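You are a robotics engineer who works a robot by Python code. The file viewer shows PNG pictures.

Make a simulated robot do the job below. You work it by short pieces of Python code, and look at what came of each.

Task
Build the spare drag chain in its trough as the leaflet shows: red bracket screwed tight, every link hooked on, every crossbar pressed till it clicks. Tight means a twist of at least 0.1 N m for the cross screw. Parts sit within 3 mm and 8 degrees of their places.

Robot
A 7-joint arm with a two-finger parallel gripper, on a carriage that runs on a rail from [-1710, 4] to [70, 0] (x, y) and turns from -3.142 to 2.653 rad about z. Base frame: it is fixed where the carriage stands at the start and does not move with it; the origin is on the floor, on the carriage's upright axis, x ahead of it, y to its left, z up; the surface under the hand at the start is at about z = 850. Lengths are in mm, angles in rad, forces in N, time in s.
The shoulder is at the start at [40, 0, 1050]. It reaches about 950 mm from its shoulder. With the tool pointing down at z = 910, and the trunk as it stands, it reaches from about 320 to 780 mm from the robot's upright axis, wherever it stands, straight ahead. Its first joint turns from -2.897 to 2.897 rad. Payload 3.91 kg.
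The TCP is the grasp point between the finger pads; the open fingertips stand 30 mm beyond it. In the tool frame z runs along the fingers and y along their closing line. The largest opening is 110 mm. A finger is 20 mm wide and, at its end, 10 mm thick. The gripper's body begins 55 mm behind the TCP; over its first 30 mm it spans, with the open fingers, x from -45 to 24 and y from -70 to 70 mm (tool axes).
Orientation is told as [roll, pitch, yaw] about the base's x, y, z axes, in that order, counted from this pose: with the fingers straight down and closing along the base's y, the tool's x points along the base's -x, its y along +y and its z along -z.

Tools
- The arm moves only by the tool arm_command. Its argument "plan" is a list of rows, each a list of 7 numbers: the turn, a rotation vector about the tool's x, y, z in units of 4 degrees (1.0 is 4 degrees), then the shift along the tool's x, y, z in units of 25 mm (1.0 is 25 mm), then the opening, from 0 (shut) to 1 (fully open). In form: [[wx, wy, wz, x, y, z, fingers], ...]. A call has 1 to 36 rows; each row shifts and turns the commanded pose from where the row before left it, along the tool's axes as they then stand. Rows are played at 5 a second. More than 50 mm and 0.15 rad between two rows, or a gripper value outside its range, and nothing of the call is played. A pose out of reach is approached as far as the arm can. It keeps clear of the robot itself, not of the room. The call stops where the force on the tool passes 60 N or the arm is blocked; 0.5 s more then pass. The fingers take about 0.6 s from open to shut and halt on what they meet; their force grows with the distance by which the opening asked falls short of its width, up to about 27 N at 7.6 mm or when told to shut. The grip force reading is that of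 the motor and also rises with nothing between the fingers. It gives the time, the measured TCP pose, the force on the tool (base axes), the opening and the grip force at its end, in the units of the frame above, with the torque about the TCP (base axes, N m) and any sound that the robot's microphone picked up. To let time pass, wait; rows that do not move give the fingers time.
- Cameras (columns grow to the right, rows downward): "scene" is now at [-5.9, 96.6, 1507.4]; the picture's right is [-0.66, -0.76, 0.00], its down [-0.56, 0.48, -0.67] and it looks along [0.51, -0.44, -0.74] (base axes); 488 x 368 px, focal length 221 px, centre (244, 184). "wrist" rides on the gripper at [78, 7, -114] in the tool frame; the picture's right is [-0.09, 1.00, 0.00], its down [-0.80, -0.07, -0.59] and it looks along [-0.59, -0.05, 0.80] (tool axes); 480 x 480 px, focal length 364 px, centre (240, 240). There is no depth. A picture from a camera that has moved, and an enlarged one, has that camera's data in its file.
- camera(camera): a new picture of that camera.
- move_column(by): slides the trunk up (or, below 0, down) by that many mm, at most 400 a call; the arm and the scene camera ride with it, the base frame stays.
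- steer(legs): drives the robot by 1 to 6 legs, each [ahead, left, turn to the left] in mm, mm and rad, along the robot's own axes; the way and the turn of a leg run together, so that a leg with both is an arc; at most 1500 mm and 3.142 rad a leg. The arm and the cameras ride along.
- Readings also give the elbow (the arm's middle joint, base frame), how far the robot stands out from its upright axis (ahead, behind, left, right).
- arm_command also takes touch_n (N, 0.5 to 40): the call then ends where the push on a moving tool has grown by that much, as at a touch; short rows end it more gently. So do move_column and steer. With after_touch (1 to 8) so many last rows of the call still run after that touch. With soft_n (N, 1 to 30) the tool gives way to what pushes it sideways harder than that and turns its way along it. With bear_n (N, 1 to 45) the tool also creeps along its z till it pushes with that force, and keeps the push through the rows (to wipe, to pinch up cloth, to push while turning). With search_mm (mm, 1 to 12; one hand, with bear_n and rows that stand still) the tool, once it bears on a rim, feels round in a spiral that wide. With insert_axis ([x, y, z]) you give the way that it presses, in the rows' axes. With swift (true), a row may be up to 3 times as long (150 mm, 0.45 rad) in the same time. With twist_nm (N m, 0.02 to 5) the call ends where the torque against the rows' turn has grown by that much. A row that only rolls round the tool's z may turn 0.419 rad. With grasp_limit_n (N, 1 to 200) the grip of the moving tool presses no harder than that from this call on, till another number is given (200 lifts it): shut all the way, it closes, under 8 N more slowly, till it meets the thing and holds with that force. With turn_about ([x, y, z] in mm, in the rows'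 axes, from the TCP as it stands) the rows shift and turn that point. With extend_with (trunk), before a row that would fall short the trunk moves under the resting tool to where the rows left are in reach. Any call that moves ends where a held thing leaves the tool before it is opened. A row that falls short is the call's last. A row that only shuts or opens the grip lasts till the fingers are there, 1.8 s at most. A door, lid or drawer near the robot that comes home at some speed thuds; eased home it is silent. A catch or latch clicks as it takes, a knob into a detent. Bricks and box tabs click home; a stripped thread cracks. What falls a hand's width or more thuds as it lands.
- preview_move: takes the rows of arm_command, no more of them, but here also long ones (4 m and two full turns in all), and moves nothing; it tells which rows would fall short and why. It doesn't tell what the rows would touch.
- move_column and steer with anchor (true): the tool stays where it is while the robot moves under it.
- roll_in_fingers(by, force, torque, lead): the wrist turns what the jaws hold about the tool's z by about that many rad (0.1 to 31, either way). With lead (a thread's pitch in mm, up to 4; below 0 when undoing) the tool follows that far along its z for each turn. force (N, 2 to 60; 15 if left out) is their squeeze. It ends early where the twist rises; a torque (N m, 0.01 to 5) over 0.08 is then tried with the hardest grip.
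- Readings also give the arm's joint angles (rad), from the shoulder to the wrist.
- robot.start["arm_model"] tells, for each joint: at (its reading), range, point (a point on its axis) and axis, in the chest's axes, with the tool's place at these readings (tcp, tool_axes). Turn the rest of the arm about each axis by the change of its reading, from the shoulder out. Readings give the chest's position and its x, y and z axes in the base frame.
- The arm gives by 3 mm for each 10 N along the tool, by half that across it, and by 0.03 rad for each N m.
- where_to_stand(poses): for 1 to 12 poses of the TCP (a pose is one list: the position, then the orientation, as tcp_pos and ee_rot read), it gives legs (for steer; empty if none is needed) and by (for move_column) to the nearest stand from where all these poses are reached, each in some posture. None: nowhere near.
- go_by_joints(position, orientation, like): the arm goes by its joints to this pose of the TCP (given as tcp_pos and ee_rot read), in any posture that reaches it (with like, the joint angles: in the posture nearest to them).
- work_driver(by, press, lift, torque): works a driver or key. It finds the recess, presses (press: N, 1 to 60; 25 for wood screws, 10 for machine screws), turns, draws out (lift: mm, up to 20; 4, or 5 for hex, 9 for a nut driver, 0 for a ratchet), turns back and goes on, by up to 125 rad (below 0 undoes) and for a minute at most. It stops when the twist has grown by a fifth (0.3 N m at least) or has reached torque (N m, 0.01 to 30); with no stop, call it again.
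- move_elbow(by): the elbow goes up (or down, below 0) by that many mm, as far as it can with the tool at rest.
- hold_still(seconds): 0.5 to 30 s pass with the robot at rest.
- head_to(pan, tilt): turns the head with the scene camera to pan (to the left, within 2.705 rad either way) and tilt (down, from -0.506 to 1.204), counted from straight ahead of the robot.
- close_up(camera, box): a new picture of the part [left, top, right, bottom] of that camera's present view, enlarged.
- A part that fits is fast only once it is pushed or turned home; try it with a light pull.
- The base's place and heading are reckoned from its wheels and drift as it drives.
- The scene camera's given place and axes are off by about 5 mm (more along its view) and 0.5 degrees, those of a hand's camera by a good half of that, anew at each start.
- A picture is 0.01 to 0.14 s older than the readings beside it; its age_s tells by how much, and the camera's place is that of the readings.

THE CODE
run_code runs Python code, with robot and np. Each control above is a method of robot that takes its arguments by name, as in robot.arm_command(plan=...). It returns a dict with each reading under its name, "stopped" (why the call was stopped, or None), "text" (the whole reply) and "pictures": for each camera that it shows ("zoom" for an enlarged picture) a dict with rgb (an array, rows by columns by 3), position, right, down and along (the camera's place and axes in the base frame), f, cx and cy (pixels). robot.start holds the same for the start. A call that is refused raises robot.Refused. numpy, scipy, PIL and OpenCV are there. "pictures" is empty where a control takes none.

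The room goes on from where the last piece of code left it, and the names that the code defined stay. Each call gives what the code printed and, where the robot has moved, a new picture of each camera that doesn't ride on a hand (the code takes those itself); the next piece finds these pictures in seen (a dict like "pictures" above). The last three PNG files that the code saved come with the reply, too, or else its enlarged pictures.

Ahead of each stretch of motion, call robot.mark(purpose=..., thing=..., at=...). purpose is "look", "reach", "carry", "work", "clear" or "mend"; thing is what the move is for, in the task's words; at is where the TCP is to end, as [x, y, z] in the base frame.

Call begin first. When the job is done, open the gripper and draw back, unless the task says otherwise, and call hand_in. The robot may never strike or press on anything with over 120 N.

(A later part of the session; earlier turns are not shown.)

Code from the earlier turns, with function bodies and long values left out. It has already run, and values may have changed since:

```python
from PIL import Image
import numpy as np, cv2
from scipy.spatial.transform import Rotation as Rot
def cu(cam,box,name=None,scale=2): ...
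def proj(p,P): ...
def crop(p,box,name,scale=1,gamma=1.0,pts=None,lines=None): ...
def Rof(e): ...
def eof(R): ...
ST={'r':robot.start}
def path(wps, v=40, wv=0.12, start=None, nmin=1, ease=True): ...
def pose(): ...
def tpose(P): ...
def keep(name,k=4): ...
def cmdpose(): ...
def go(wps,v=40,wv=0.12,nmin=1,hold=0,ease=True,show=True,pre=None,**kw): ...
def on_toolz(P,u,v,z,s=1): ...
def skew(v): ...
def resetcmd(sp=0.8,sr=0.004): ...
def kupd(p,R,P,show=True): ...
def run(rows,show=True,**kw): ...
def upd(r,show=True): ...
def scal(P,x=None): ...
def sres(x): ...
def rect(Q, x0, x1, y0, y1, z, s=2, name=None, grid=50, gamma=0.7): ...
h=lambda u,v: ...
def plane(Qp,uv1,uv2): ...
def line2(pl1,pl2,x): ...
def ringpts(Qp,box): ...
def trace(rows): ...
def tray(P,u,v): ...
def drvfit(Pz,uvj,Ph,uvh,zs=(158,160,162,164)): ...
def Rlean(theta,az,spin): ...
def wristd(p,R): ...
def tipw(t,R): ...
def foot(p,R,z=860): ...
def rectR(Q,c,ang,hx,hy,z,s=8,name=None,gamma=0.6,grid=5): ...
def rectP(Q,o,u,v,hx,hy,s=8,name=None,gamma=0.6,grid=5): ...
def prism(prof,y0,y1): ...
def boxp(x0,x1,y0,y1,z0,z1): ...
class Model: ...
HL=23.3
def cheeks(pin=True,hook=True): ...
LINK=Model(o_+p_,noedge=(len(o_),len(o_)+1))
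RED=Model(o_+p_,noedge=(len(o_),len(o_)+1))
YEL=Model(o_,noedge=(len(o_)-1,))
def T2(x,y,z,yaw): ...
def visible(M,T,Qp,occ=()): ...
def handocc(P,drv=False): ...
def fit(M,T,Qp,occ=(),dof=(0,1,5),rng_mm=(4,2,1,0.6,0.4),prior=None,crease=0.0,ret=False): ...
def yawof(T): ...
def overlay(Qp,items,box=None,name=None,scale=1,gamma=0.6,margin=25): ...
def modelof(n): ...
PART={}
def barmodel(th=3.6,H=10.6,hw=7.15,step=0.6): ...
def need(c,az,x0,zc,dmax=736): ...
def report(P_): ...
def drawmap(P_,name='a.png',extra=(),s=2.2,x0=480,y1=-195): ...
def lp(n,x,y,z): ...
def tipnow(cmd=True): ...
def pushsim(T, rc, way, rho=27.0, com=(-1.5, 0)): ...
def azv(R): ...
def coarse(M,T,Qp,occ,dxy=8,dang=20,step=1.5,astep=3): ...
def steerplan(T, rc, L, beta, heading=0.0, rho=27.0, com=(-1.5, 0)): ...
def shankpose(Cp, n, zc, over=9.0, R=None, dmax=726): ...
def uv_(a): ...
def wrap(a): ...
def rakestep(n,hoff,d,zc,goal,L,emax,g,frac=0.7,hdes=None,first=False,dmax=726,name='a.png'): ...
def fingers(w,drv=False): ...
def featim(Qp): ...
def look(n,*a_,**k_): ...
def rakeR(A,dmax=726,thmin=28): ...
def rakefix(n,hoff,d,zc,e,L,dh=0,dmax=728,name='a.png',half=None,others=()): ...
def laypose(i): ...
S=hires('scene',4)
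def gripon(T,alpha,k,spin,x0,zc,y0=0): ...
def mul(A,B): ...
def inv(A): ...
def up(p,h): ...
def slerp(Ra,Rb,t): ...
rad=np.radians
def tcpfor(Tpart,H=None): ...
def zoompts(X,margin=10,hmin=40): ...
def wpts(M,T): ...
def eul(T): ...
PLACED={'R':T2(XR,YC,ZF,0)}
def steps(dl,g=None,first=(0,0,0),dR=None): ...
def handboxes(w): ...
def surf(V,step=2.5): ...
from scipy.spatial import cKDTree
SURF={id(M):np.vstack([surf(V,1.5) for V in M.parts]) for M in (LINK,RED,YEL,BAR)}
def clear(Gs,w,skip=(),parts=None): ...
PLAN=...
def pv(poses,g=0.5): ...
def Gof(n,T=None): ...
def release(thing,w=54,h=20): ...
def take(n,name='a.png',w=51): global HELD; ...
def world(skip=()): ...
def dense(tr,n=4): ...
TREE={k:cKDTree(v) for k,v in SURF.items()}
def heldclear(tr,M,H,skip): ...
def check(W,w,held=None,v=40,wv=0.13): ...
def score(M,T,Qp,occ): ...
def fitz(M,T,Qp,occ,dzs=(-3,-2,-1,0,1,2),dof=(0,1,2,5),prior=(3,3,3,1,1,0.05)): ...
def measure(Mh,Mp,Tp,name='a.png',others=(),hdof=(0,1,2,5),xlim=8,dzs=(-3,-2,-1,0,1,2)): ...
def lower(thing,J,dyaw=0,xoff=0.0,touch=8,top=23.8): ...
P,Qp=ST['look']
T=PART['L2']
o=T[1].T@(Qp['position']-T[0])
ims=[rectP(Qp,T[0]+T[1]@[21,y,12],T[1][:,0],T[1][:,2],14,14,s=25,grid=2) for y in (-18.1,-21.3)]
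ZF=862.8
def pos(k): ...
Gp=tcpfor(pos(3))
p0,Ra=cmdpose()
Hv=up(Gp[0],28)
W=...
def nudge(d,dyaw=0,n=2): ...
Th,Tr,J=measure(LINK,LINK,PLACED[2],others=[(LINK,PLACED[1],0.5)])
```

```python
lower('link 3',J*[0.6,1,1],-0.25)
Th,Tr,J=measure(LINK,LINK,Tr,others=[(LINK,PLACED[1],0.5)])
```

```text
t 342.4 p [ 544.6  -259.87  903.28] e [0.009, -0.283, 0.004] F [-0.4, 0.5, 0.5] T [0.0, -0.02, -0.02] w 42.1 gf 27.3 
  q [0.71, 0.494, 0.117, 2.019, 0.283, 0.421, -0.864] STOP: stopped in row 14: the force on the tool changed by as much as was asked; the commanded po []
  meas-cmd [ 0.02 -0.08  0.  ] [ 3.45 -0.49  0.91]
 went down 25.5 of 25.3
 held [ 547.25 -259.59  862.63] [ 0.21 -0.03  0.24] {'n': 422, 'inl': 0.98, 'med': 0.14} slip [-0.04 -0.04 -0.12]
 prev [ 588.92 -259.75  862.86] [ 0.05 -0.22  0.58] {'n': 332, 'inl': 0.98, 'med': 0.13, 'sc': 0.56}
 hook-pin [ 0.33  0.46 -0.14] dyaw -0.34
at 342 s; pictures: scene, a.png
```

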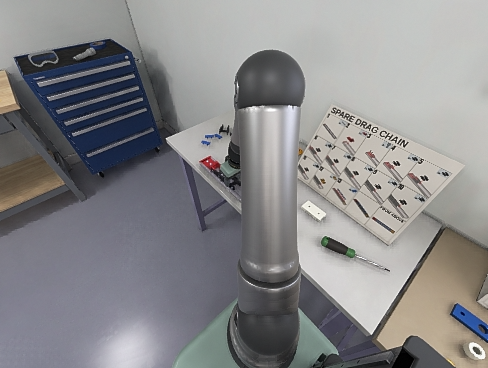

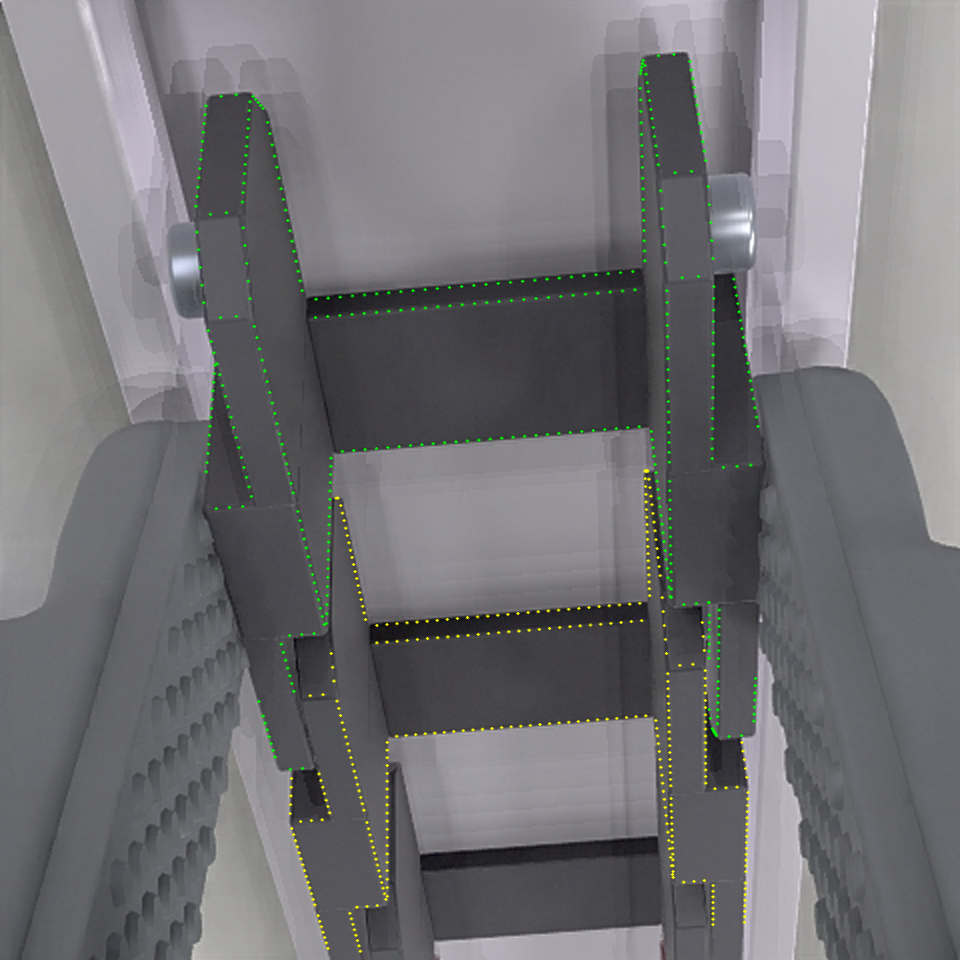

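```python
def flat(T,y=None): return T2(T[0][0],T[0][1] if y is None else y,ZF,yawof(T))
PLACED[2]=flat(Tr);PLACED[3]=flat(Th);ST['pic3']=ST['m']
G=Gof('L3');release('link 3');p0,Ra=cmdpose()
W=[(p0+[6,-10,20],slerp(Ra,G[1],0.05),54),((p0+G[0])/2*[1,1,0]+[0,0,958],slerp(Ra,G[1],0.55),54),(G[0]+[-18,10,46],slerp(Ra,G[1],0.97),54),(G[0]+[-2,0,26],G[1],54)]
check(W,54)
robot.mark(purpose='reach',thing='link 4',at=[float(v) for v in G[0].round(1)])
go(W,v=40,wv=0.13)
look('L3',name='a.png',dxy=4,dang=6,dof=(0,1,2,5),crease=0.5,others=['B6','B4'])
ims=[look(n,dxy=3,dang=6,others=['L3'],scale=1) for n in ('B6','B4')];Image.fromarray(np.hstack(ims)).save('b.png')
print(clear([Gof('L3')],51))
```

```text
t 343.9 p [ 544.3  -259.78  923.64] e [0.009, -0.283, 0.004] F [0.4, 0.1, 0.4] T [0.01, -0.02, 0.0] w 54.2 gf 0.1 
  q [0.703, 0.454, 0.108, 2.011, 0.274, 0.466, -0.848] STOP: None []
  meas-cmd [-0.28  0.01  0.35] [ 2.98 -1.39  0.78]
11 rows; hand {2: 15.1, 3: 8.5, 'L3': 11.9, 'B4': 20.3} held  every row is in reach
t 346.5 p [ 785.06 -479.33  921.93] e [0.0, -0.575, -0.16] F [-0.5, -0.2, 0.5] T [-0.02, 0.0, -0.01] w 54.2 gf 0.1 
  q [0.709, 1.204, 0.065, 0.635, 0.307, 0.824, -0.695] STOP: None []
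  meas-cmd [ 0.26 -0.89  0.53] [0.28 1.36 0.73]
  L3 [ 791.27 -480.7   850.92] -9.3 {'n': 453, 'inl': 0.94, 'med': 0.11} moved [-1.4 -1.3 -0.4] [ 0.   0.  -0.1]
  B6 [ 753.76 -467.73  851.3 ] 3.7 {'n': 190, 'inl': 0.95, 'med': 0.03} moved [-3.  -0.7  0. ] [ 0.   0.  -0.1]
  B4 [ 793.07 -522.61  851.3 ] 47.4 {'n': 196, 'inl': 0.98, 'med': 0.03} moved [-3.6 -0.2  0. ] [ 0.   0.  -0.1]
{'table': 13.1, 'L3': 4.2, 'L2': 16.5, 'B6': 24.1, 'B4': 1.2, 'B1': 16.6}
at 346 s; pictures: scene, a.png, b.png
```

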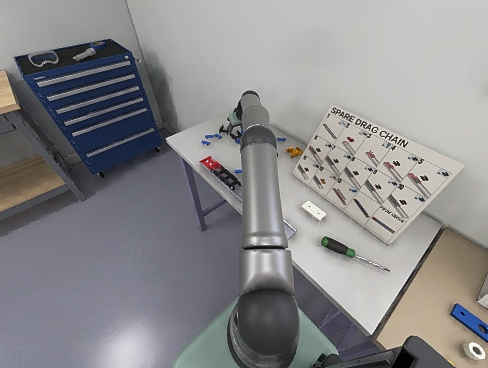

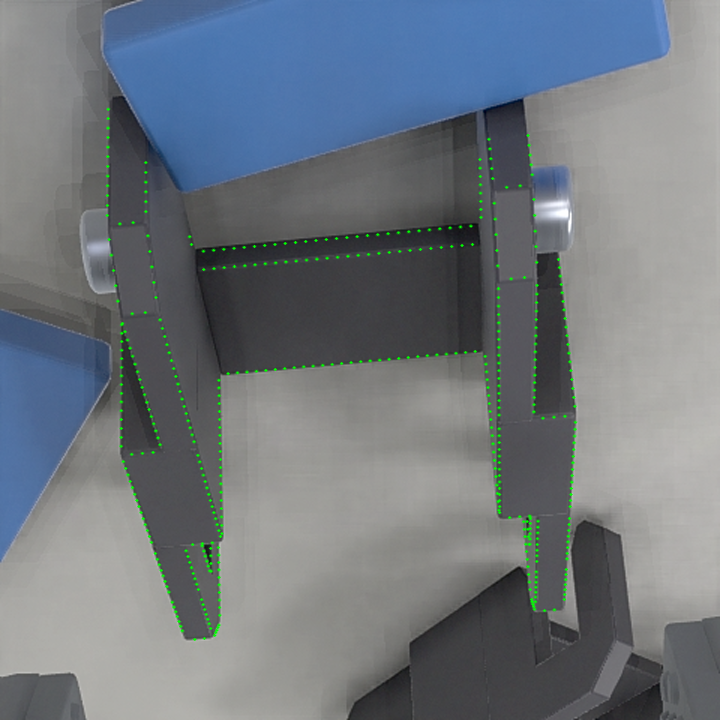

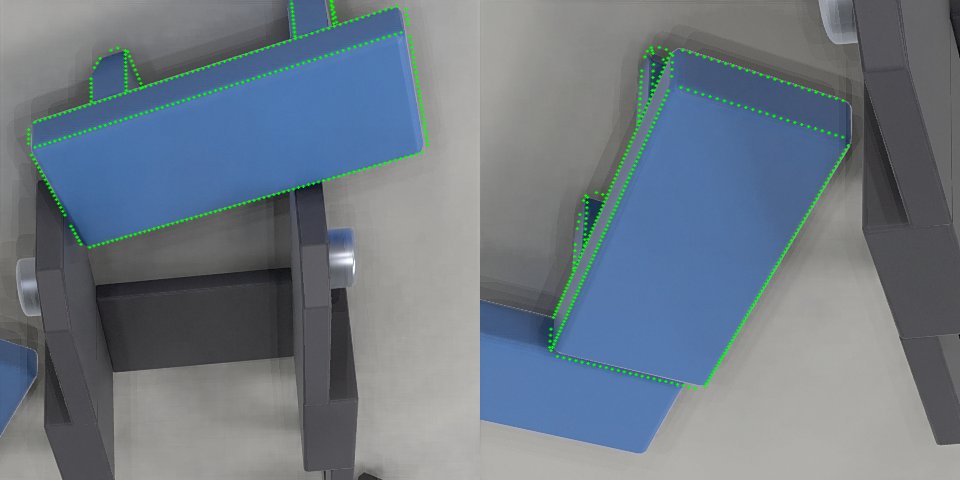

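```python
ims=[look(n,dxy=0,others=['L3'],scale=1,dof=(0,1,2,5)) for n in ('B6','B4')];Image.fromarray(np.hstack(ims)).save('b.png');ST['picB4']=ST['look']
print(clear([Gof('L3')],51))
take('L3')
```

```text
B6 [ 754.06 -467.74  850.93] 3.7 {'n': 191, 'inl': 0.96, 'med': 0.03} moved [ 0.3 -0.  -0.4] [0. 0. 0.]
  B4 [ 793.36 -522.73  851.03] 47.4 {'n': 198, 'inl': 0.98, 'med': 0.03} moved [ 0.3 -0.1 -0.3] [0. 0. 0.]
{'table': 13.1, 'L3': 4.2, 'L2': 16.5, 'B6': 24.0, 'B4': 1.4, 'B1': 16.6}
t 347.4 p [ 784.92 -479.87  895.1 ] e [-0.001, -0.575, -0.159] F [-0.1, 0.5, -0.5] T [-0.01, 0.01, -0.03] w 51.1 gf 0.2 
  q [0.712, 1.241, 0.072, 0.635, 0.309, 0.789, -0.712] STOP: None []
  meas-cmd [-0.48 -0.13  0.07] [-0.87  0.93  1.83]
t 348.4 p [ 784.92 -479.8   895.09] e [-0.001, -0.575, -0.159] F [0.5, 0.5, 0.4] T [0.01, 0.01, 0.02] w 42.0 gf 26.9 
  q [0.712, 1.241, 0.072, 0.635, 0.309, 0.789, -0.712] STOP: None ['mean force: [-0.26, -0.06, 0.1]']
  meas-cmd [-0.43 -0.05  0.05] [-0.9   0.96  1.87]
  L3 [ 790.94 -480.77  851.11] -9.5 {'n': 405, 'inl': 0.93, 'med': 0.12} moved [-0.3 -0.1  0.2] [ 0.   0.  -0.2]
 HELD [18.81  0.05 40.23] nominal [19.03 -0.   40.23] [ 0.05 -0.06 -0.3 ]
 6dof [ 791.   -480.79  850.97] [-0.08 -0.98 -9.47] {'n': 401, 'inl': 0.97, 'med': 0.14}
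at 348 s; pictures: scene, b.png, a.png
```

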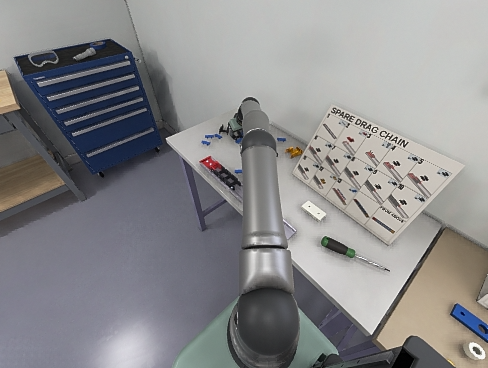

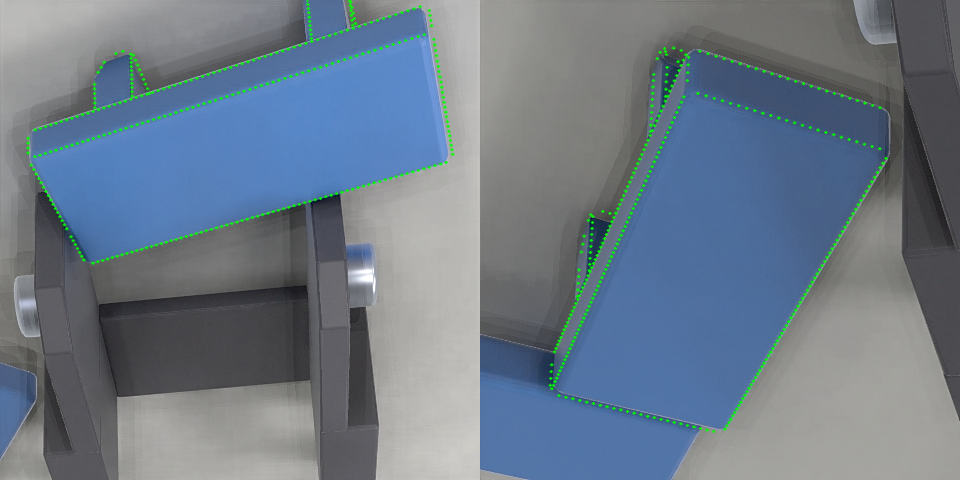

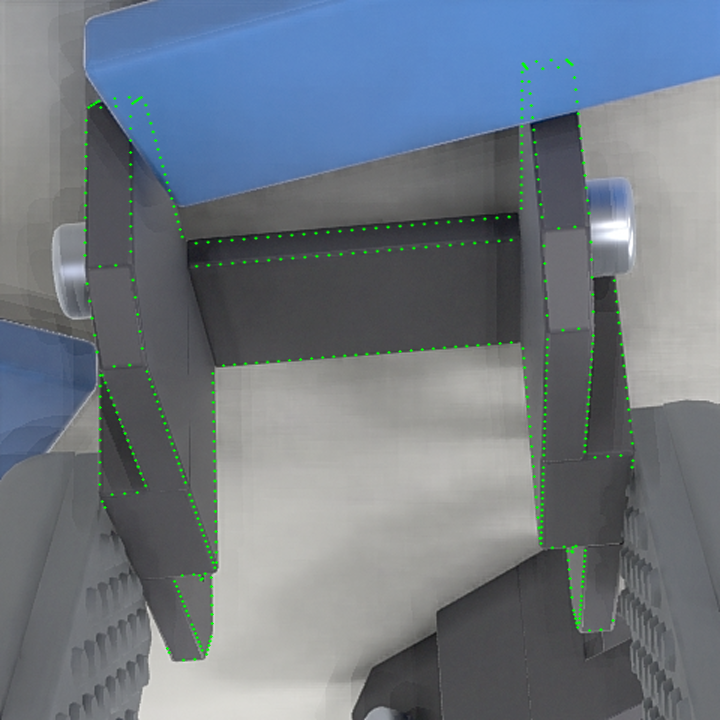

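```python
Gp=tcpfor(pos(4)); p0,Ra=cmdpose();Hv=up(Gp[0],28)
W=[(p0+[0.5,0,16],Ra,0),(p0+[-12,12,42],slerp(Ra,Gp[1],0.05),0),([(p0[0]+Hv[0])/2-15,-385,Hv[2]+18],slerp(Ra,Gp[1],0.6),0),(Hv+[8,-20,9],slerp(Ra,Gp[1],0.98),0),(Hv,Gp[1],0)]
check(W,42,'L3')
robot.mark(purpose='carry',thing='link 4',at=[float(v) for v in Gp[0].round(1)])
go(W,v=38,wv=0.13,hold=2); del PART['L3']
Th,Tr,J=measure(LINK,LINK,PLACED[3],others=[(LINK,PLACED[2],0.5)])
```

```text
12 rows; hand {'table': 17.8, 'L2': 18.6, 'B4': 4.7, 'B1': 20.8, 3: 22.0} held {'L2': 12.3, 'B6': 0.8, 'B4': 1.8, 2: 18.0, 3: 4.7} every row is in reach
t 351.5 p [ 498.7  -259.27  934.44] e [-0.004, -0.576, 0.004] F [0.0, -1.4, -0.2] T [0.0, -0.04, 0.02] w 42.0 gf 26.7 
  q [1.445, 0.449, 0.785, 2.274, 0.627, 0.138, -1.388] STOP: None ['mean force: [0.21, 0.62, -0.35]']
  meas-cmd [-0.7   0.07 -0.35] [-2.2  -0.58 -3.53]
 held [ 504.9  -259.34  890.45] [-0.13 -0.03 -0.17] {'n': 412, 'inl': 0.95, 'med': 0.11} slip [-0.05  0.01  0.05]
 prev [ 548.53 -259.55  861.27] [0.   0.   0.12] {'n': 122, 'inl': 0.98, 'med': 0.08, 'sc': 0.52}
 hook-pin [-1.64  0.2  29.19] dyaw -0.29
at 352 s; pictures: scene, a.png
```

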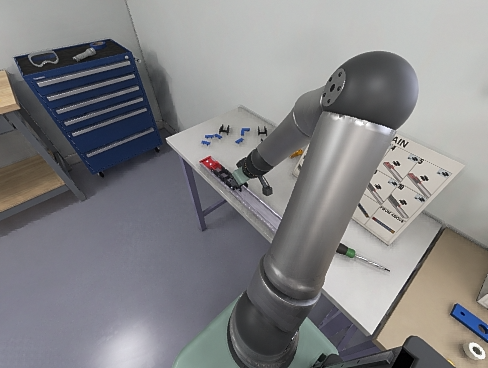

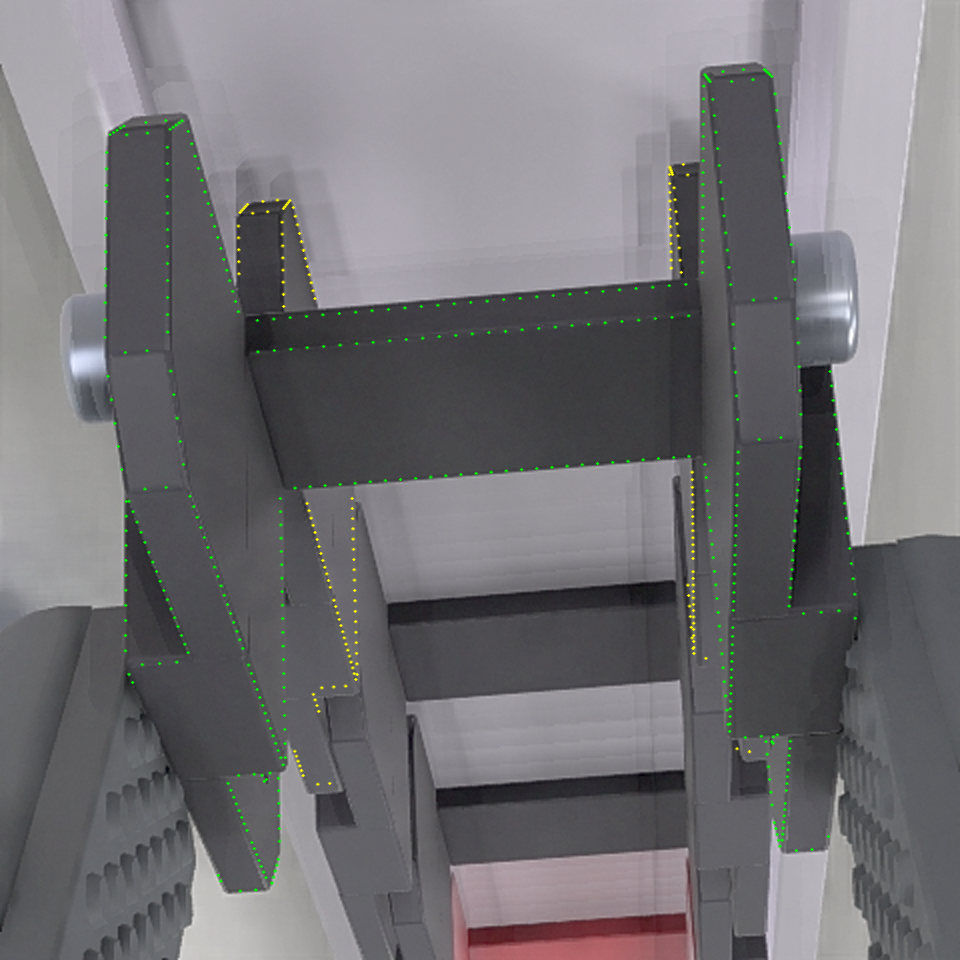

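```python
import copy
def scaled(M,sz):
    m=Model([V*[1,1,sz] for V in M.parts],step=1.0) ; return m
print(len(LINK.P),len(LINK.parts),[a for a in dir(LINK) if not a.startswith('_')])
def stretch(M,sz):
    m=copy.copy(M);S_=np.array([1,1,sz]);m.P=M.P*S_;m.parts=[V*S_ for V in M.parts];m.planes=[np.c_[e[:,:3]/S_,e[:,3]] for e in M.planes];return m
for hl in (23.3,23.6,23.8,24.0,24.3):
    m=stretch(LINK,hl/HL);out=[]
    for key in ('pic2','pic3','m'):
        P,Qp,Th_,Tr_=ST[key];occ=handocc(P)+[(LINK,Tr_,0.5)]
        T1,inf=fit(m,Th_,Qp,occ,dof=(0,1,2,5),rng_mm=(0.7,0.5,0.4),crease=0.7);out.append((inf['med'],round(score(m,T1,Qp,occ),3),(T1[0]-Th_[0]).round(2)))
    print(hl,out)
```

```text
884 13 ['N1', 'N2', 'P', 'T', 'blocks', 'parts', 'planes']
23.3 [(0.15, 0.393, array([ 0.05, -0.01, -0.02])), (0.15, 0.494, array([ 0.04, -0.01, -0.12])), (0.12, 0.385, array([ 0.09, -0.01, -0.05]))]
23.6 [(0.13, 0.433, array([ 0.18, -0.  , -0.29])), (0.12, 0.509, array([ 0.11, -0.01, -0.32])), (0.13, 0.399, array([ 0.06, -0.01, -0.35]))]
23.8 [(0.09, 0.439, array([ 0.33, -0.01, -0.44])), (0.1, 0.503, array([ 0.2 , -0.01, -0.48])), (0.12, 0.397, array([ 0.22, -0.01, -0.53]))]
24.0 [(0.09, 0.437, array([ 0.55, -0.02, -0.59])), (0.1, 0.495, array([ 0.27, -0.02, -0.64])), (0.12, 0.394, array([ 0.39, -0.02, -0.7 ]))]
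24.3 [(0.11, 0.435, array([ 0.97, -0.06, -0.84])), (0.1, 0.487, array([ 0.41, -0.02, -0.84])), (0.13, 0.391, array([ 0.7 , -0.04, -0.95]))]
at 352 s; pictures: none, as the robot has not moved
```

```python
for M in (LINK,RED,YEL):
    m=stretch(M,23.8/23.3);M.P,M.parts,M.planes=m.P,m.parts,m.planes;SURF[id(M)]=SURF[id(M)]*[1,1,23.8/23.3];TREE[id(M)]=cKDTree(SURF[id(M)])
HL=23.8
Th,Tr,J=measure(LINK,LINK,PLACED[3],others=[(LINK,PLACED[2],0.5)],name='b.png');HELD=mul(inv(tpose(ST['m'][0])),Th)
Jx=Th[0][0]-(PLACED[3][0][0]-42);J2=np.array([0.5*(Jx+J[0]),J[1],0.5*(J[2]+Th[0][2]-862.3)]);print(J2)
lower('link 4',J2,-0.15)
Th,Tr,J=measure(LINK,LINK,Tr,others=[(LINK,PLACED[2],0.5)])
```

```text
held [ 505.03 -259.34  889.98] [-0.13 -0.03 -0.17] {'n': 406, 'inl': 0.95, 'med': 0.13} slip [0.09 0.01 0.51]
 prev [ 547.84 -259.57  860.9 ] [0.   0.   0.05] {'n': 124, 'inl': 0.98, 'med': 0.08, 'sc': 0.52}
 hook-pin [-0.81  0.19 29.1 ] dyaw -0.22
[-0.52  0.19 28.39]
t 354.6 p [ 499.55 -260.09  906.46] e [-0.003, -0.575, 0.011] F [0.1, -0.3, -0.2] T [0.0, 0.0, -0.03] w 42.0 gf 27.0 
  q [1.447, 0.543, 0.791, 2.279, 0.599, 0.058, -1.414] STOP: stopped in row 13: the force on the tool changed by as much as was asked; the commanded po []
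  meas-cmd [-0.31 -0.5   0.  ] [-1.6   0.57  1.1 ]
 went down 28.3 of 28.4
 held [ 505.81 -260.06  862.01] [-0.1   0.03  0.33] {'n': 393, 'inl': 0.97, 'med': 0.11} slip [ 0.    0.03 -0.02]
 prev [ 547.7  -259.51  861.97] [0.   0.   0.13] {'n': 320, 'inl': 0.95, 'med': 0.09, 'sc': 0.54}
 hook-pin [ 0.11 -0.38  0.03] dyaw 0.2
at 355 s; pictures: scene, b.png, a.png
```

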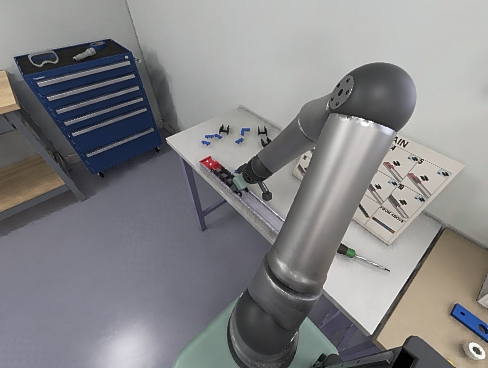

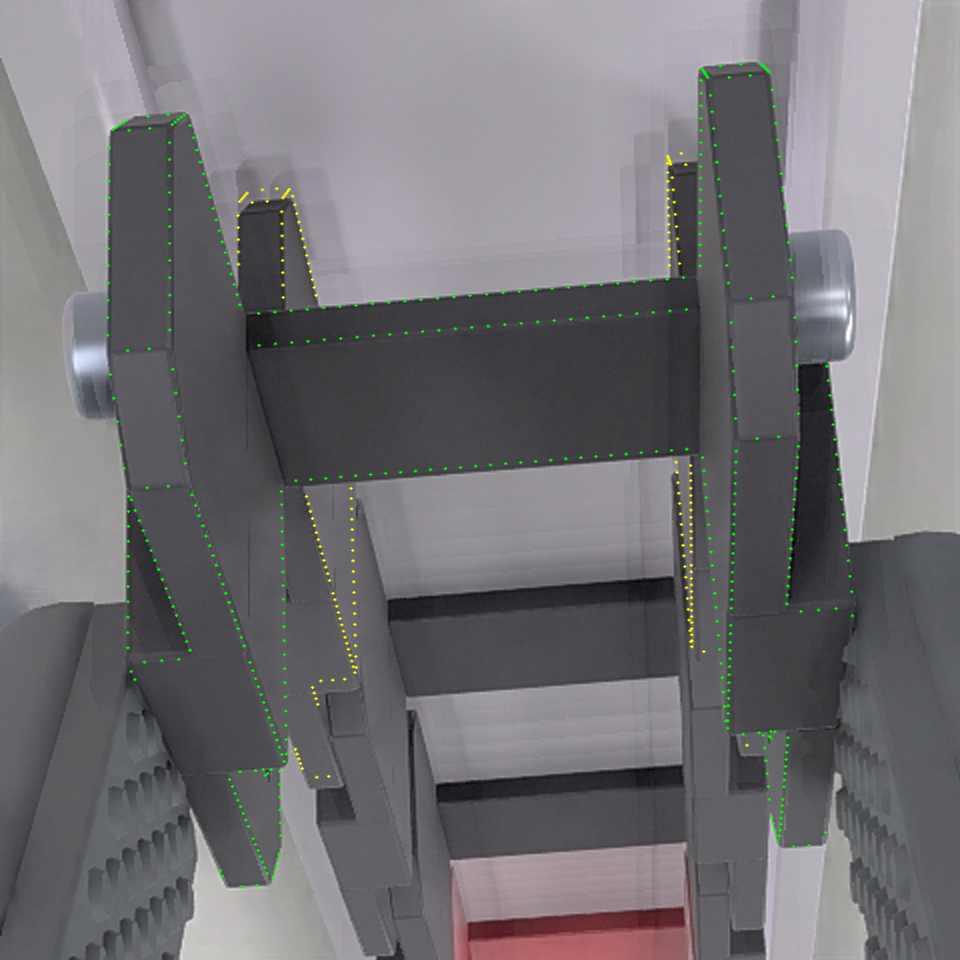

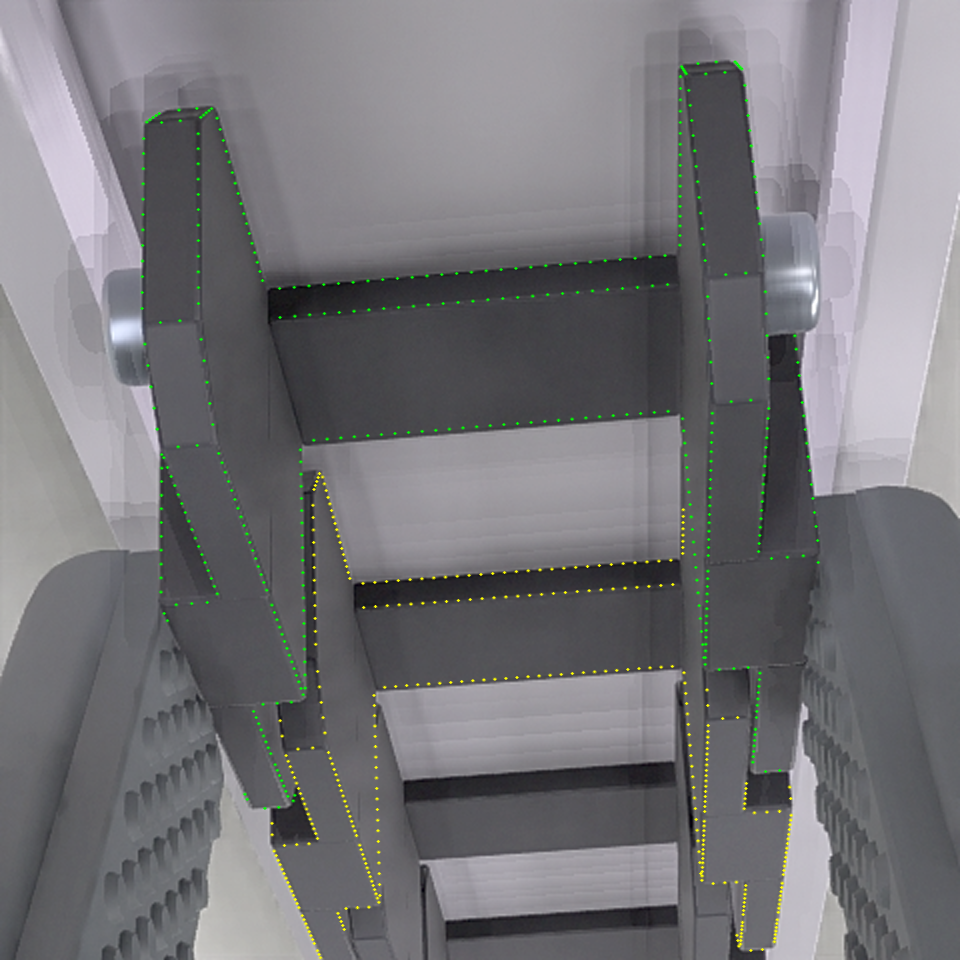

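```python
PLACED[3]=flat(Tr);PLACED[4]=flat(Th)
def wire(Pic,Qc,G_,boxes,box,name,scale):
    L=[]
    for V in boxes:
        X=V@G_[1].T+G_[0];uv=proj(Qc,X);n=len(V)//2
        for i in range(n): L+=[(uv[i],uv[(i+1)%n]),(uv[n+i],uv[n+(i+1)%n]),(uv[i],uv[n+i])]
    return crop(Pic,box,name,scale,0.6,lines=L)
Z=cu('scene',[222,150,302,210]);Qz=scal(Z)
a=wire(Z,Qz,pose(),handboxes(42)[-1:],[0,0,488,366],None,1.5);b=crop(Z,[0,0,488,366],None,1.5,0.6)
G0=(np.array([164.3,-322.8,933.5]),Rof([0,0.958,0.332]))
c=wire(S,scal(S),G0,handboxes(42)[-1:],[1200,715,1383,852],None,4);d=crop(S,[1200,715,1383,852],None,4,0.6)
Image.fromarray(np.vstack([np.hstack([a,b])[:548,:1464],np.hstack([c,d])[:548,:1464]])).save('a.png')
```

```text
at 355 s; pictures: a.png
```

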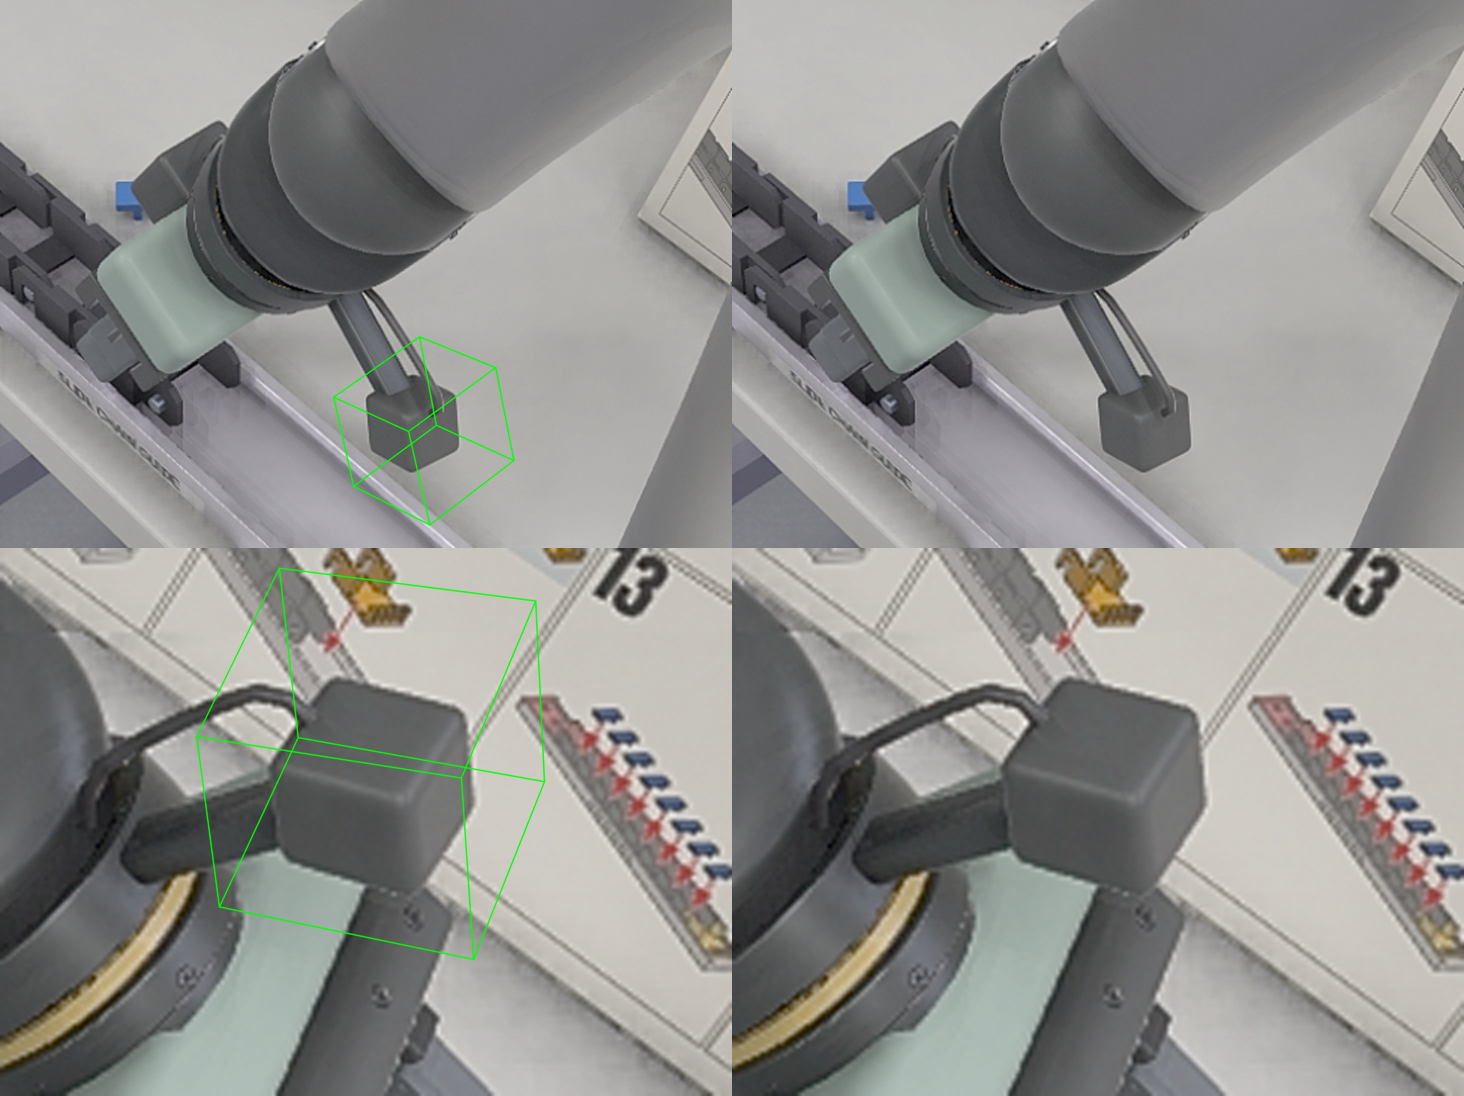

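```python
PLAN['L2']=(49,2,0,3,9);ZF=862.3
G=Gof('L8');release('link 4');p0,Ra=cmdpose()
W=[(p0+[2,-8,20],slerp(Ra,G[1],0.05),54),([548,-385,958],slerp(Ra,G[1],0.55),54),(G[0]+[-2,14,46],slerp(Ra,G[1],0.95),54),(G[0]+[0,0,28],G[1],54)]
check(W,54,wv=0.14)
print([np.degrees(eof(R)).round(0).tolist() for p,R in trace(path(W,40,0.14,start=cmdpose()))][::3])
robot.mark(purpose='reach',thing='link 5',at=[float(v) for v in G[0].round(1)])
go(W,v=40,wv=0.14)
look('L8',name='a.png',dxy=4,dang=6,dof=(0,1,2,5),crease=0.5)
P=keep('L8h',3); Image.fromarray(P['rgb'][:990]).save('b.png')
```

```text
t 356.1 p [ 498.58 -259.93  927.45] e [-0.004, -0.575, 0.011] F [-0.4, -0.9, 0.5] T [0.0, -0.04, 0.0] w 54.1 gf 0.0 
  q [1.449, 0.476, 0.789, 2.274, 0.606, 0.119, -1.389] STOP: None []
  meas-cmd [-1.25 -0.3   0.99] [-1.92  0.55  0.87]
21 rows; hand {'L8': 13.2, 3: 18.1, 4: 9.3, 'L5': 24.9} held  every row is in reach
[[1.0, -33.0, -3.0], [7.0, -30.0, -27.0], [12.0, -24.0, -51.0], [13.0, -17.0, -75.0], [12.0, -10.0, -97.0], [8.0, -5.0, -119.0], [2.0, -1.0, -142.0]]
t 360.9 p [ 567.44 -495.45  917.69] e [0.003, 0.002, -2.615] F [0.4, -0.1, 0.7] T [0.02, -0.01, -0.03] w 54.1 gf 0.1 
  q [0.51, 1.04, -0.684, 1.075, 0.623, 1.215, 1.47] STOP: None []
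  meas-cmd [-1.26  0.44 -0.61] [-1.66 -3.55  2.04]
  L8 [ 571.58 -493.79  850.44] -149.7 {'n': 581, 'inl': 1.0, 'med': 0.11} moved [ 0.3  0.6 -0.9] [0.  0.  0.2]
at 361 s; pictures: scene, a.png, b.png
```

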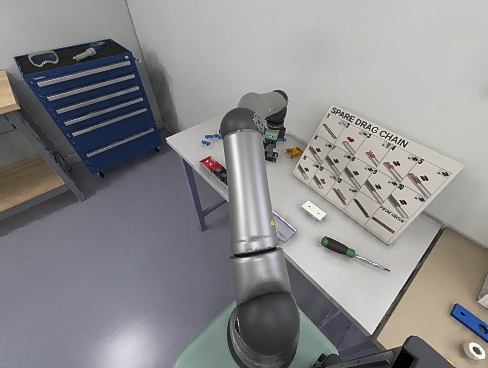

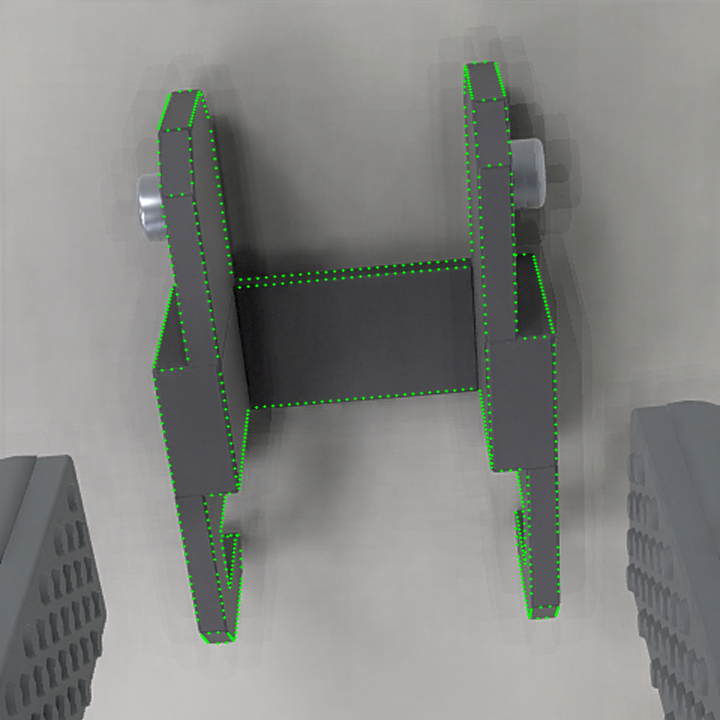

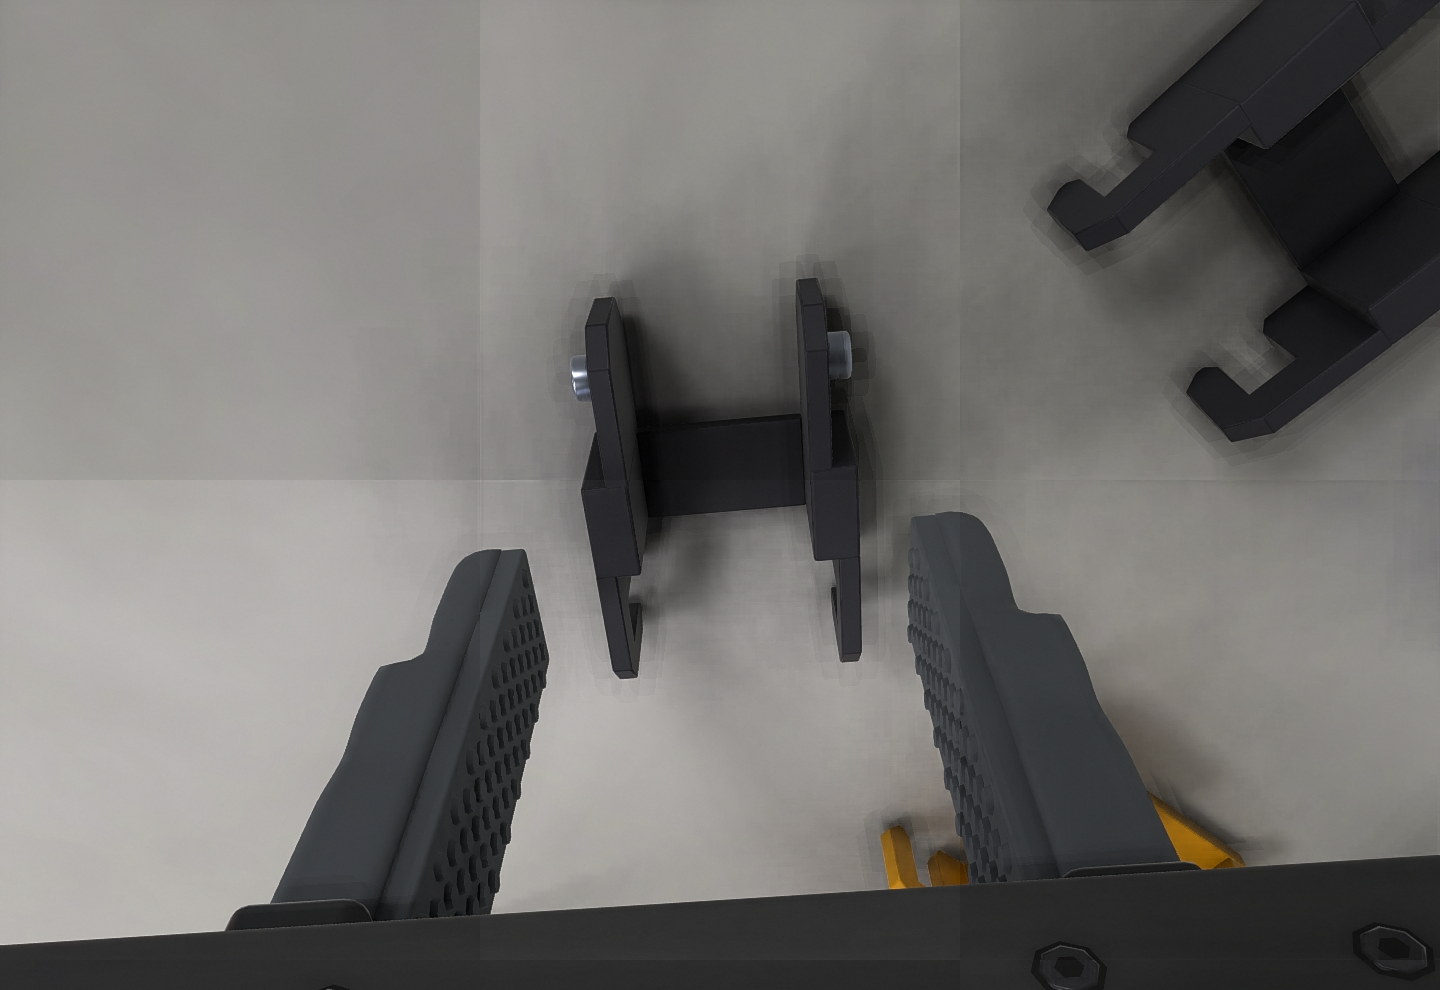

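```python
LEAF=Model([np.array([[455,-484,851],[18,-468,851],[455,-678,1105],[18,-665,1105],[455,-700,851],[18,-690,851],[455,-700,1105],[18,-690,1105]],float)],step=50)
SURF[id(LEAF)]=surf(LEAF.parts[0],8)
def leafclear(tr,w):
    HB=handboxes(w)+[boxp(-50,50,-50,50,-255,-155)];X=np.vstack([surf(V,15) for V in HB]);e=LEAF.planes[0]
    return round(float(min(((X@G_[1].T+G_[0])@e[:,:3].T+e[:,3]).max(1).min() for G_ in tr)),1)
def check(W,w,held=None,v=40,wv=0.14):
    rows=path(W,v,wv,start=cmdpose());tr=dense(trace(rows),3)
    print(len(rows),'rows; hand',clear(tr,w,parts=world([held] if held else [])),'leaflet',leafclear(tr,w), 'held',heldclear(tr,modelof(held),HELD,[held]) if held else '',robot.preview_move(plan=rows[:36])['text'][:200])
take('L8',name='b.png')
Gp=tcpfor(pos(5)); p0,Ra=cmdpose();Hv=up(Gp[0],28)
W=[(p0+[0,8,26],slerp(Ra,Gp[1],0.04),0),([525,-375,Hv[2]+14],slerp(Ra,Gp[1],0.55),0),(Hv+[2,-12,7],slerp(Ra,Gp[1],0.97),0),(Hv,Gp[1],0)]
check(W,42,'L8')
robot.mark(purpose='carry',thing='link 5',at=[float(v) for v in Gp[0].round(1)])
go(W,v=40,wv=0.14,hold=2); del PART['L8']
Th,Tr,J=measure(LINK,LINK,PLACED[4],others=[(LINK,PLACED[3],0.5)])
```

```text
t 361.9 p [ 568.27 -495.23  888.81] e [0.0, 0.002, -2.615] F [0.4, 0.5, 0.0] T [0.0, 0.01, 0.0] w 51.2 gf 0.1 
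  q [0.511, 1.075, -0.668, 1.087, 0.635, 1.169, 1.464] STOP: None []
  meas-cmd [-0.72  0.07 -0.64] [ 0.91 -2.23 -2.15]
t 362.9 p [ 567.84 -495.73  889.27] e [0.001, 0.003, -2.608] F [0.7, -0.3, -0.1] T [-0.01, -0.02, -0.01] w 42.0 gf 26.5 
  q [0.513, 1.073, -0.667, 1.087, 0.634, 1.169, 1.457] STOP: None ['mean force: [-0.03, 0.08, 0.0]']
  meas-cmd [-1.08 -0.44 -0.01] [ 0.23 -2.92  5.15]
  L8 [ 570.62 -494.08  850.6 ] -149.5 {'n': 521, 'inl': 0.99, 'med': 0.12} moved [-1.  -0.3  0.2] [0.  0.  0.2]
 HELD [ 3.12 -0.06 38.68] nominal [ 3.  0. 39.] [-0.02  0.17 -0.08]
 6dof [ 570.57 -494.15  850.53] [   0.18   -0.2  -149.5 ] {'n': 520, 'inl': 0.99, 'med': 0.11}
21 rows; hand {'table': 12.8, 'L5': 22.7, 3: 22.6, 4: 12.3} leaflet 58.9 held {4: 3.7} every row is in reach
t 367.5 p [ 466.28 -258.73  929.06] e [0.001, 0.004, 0.001] F [-0.4, 0.4, -0.3] T [0.01, -0.01, 0.01] w 42.0 gf 26.5 
  q [0.483, 0.396, -0.176, 2.063, 0.103, 0.695, -0.728] STOP: None ['mean force: [-0.74, -0.1, -0.1]']
  meas-cmd [-0.45  0.56  0.09] [-0.07  1.39 -0.37]
 held [ 463.   -258.71  890.44] [-0.    0.08  0.12] {'n': 518, 'inl': 0.97, 'med': 0.11} slip [-0.    0.03 -0.05]
 prev [ 505.91 -259.59  862.35] [0.   0.   0.36] {'n': 217, 'inl': 0.94, 'med': 0.11, 'sc': 0.54}
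 hook-pin [-0.92  1.06 28.07] dyaw -0.24
at 368 s; pictures: scene, b.png, a.png
```

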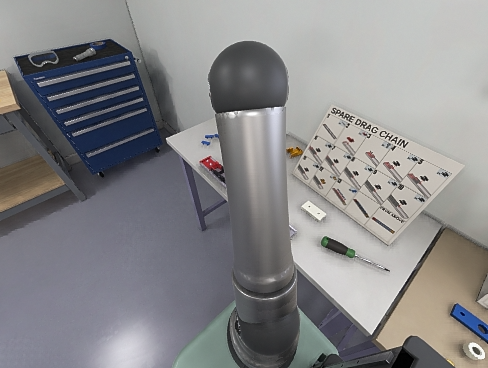

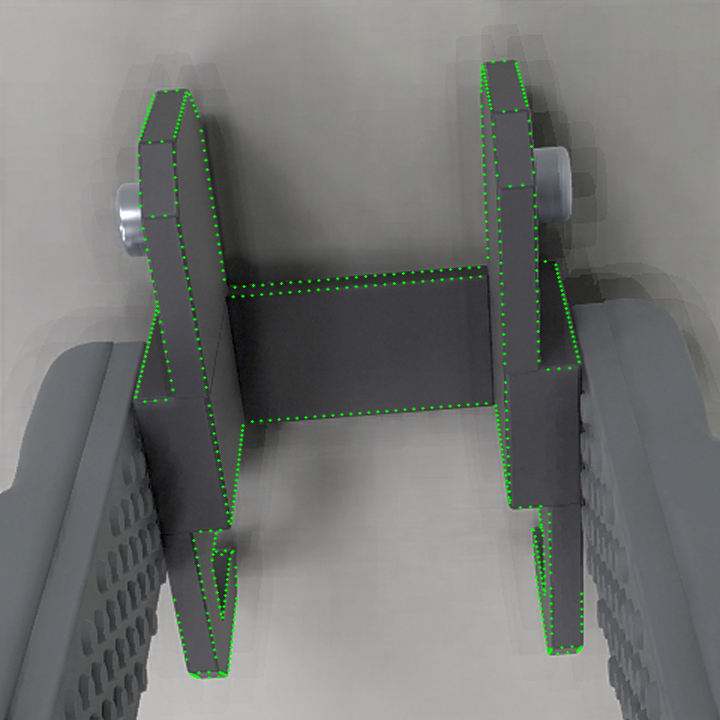

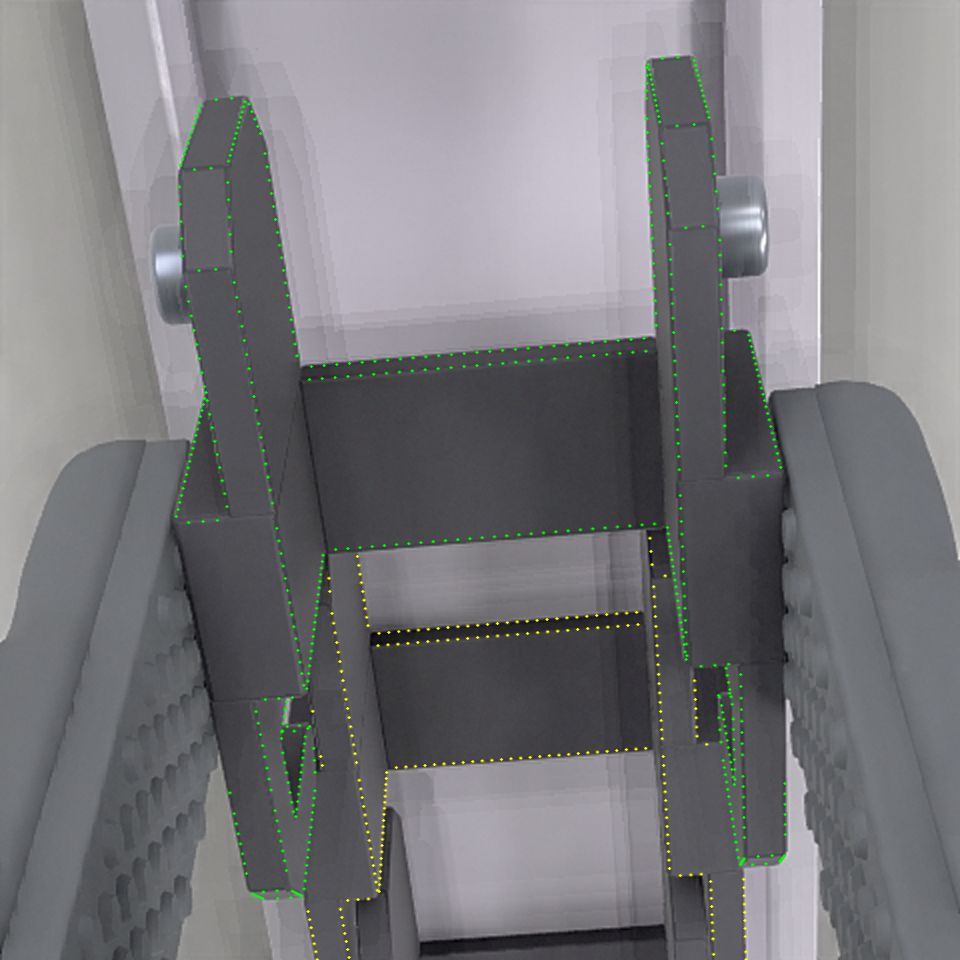

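```python
lower('link 5',J*[0.8,0.52,1],-0.05)
Th,Tr,J=measure(LINK,LINK,Tr,others=[(LINK,PLACED[3],0.5)])
```

```text
t 370.9 p [ 467.25 -259.98  901.39] e [0.002, 0.004, -0.001] F [-0.2, 0.6, 0.4] T [-0.02, -0.01, -0.05] w 42.0 gf 26.6 
  q [0.496, 0.456, -0.164, 2.073, 0.12, 0.625, -0.742] STOP: stopped in row 14: the force on the tool changed by as much as was asked; the commanded po []
  meas-cmd [-0.18 -0.17  0.  ] [ 0.47  1.16 -3.  ]
 went down 27.6 of 28.1
 held [ 463.93 -259.93  862.88] [ 0.03  0.07 -0.04] {'n': 428, 'inl': 0.99, 'med': 0.12} slip [ 0.04  0.04 -0.15]
 prev [ 505.95 -259.88  863.05] [0.   0.   0.15] {'n': 270, 'inl': 1.0, 'med': 0.11, 'sc': 0.58}
 hook-pin [-0.02 -0.01 -0.2 ] dyaw -0.19
at 371 s; pictures: scene, a.png
```

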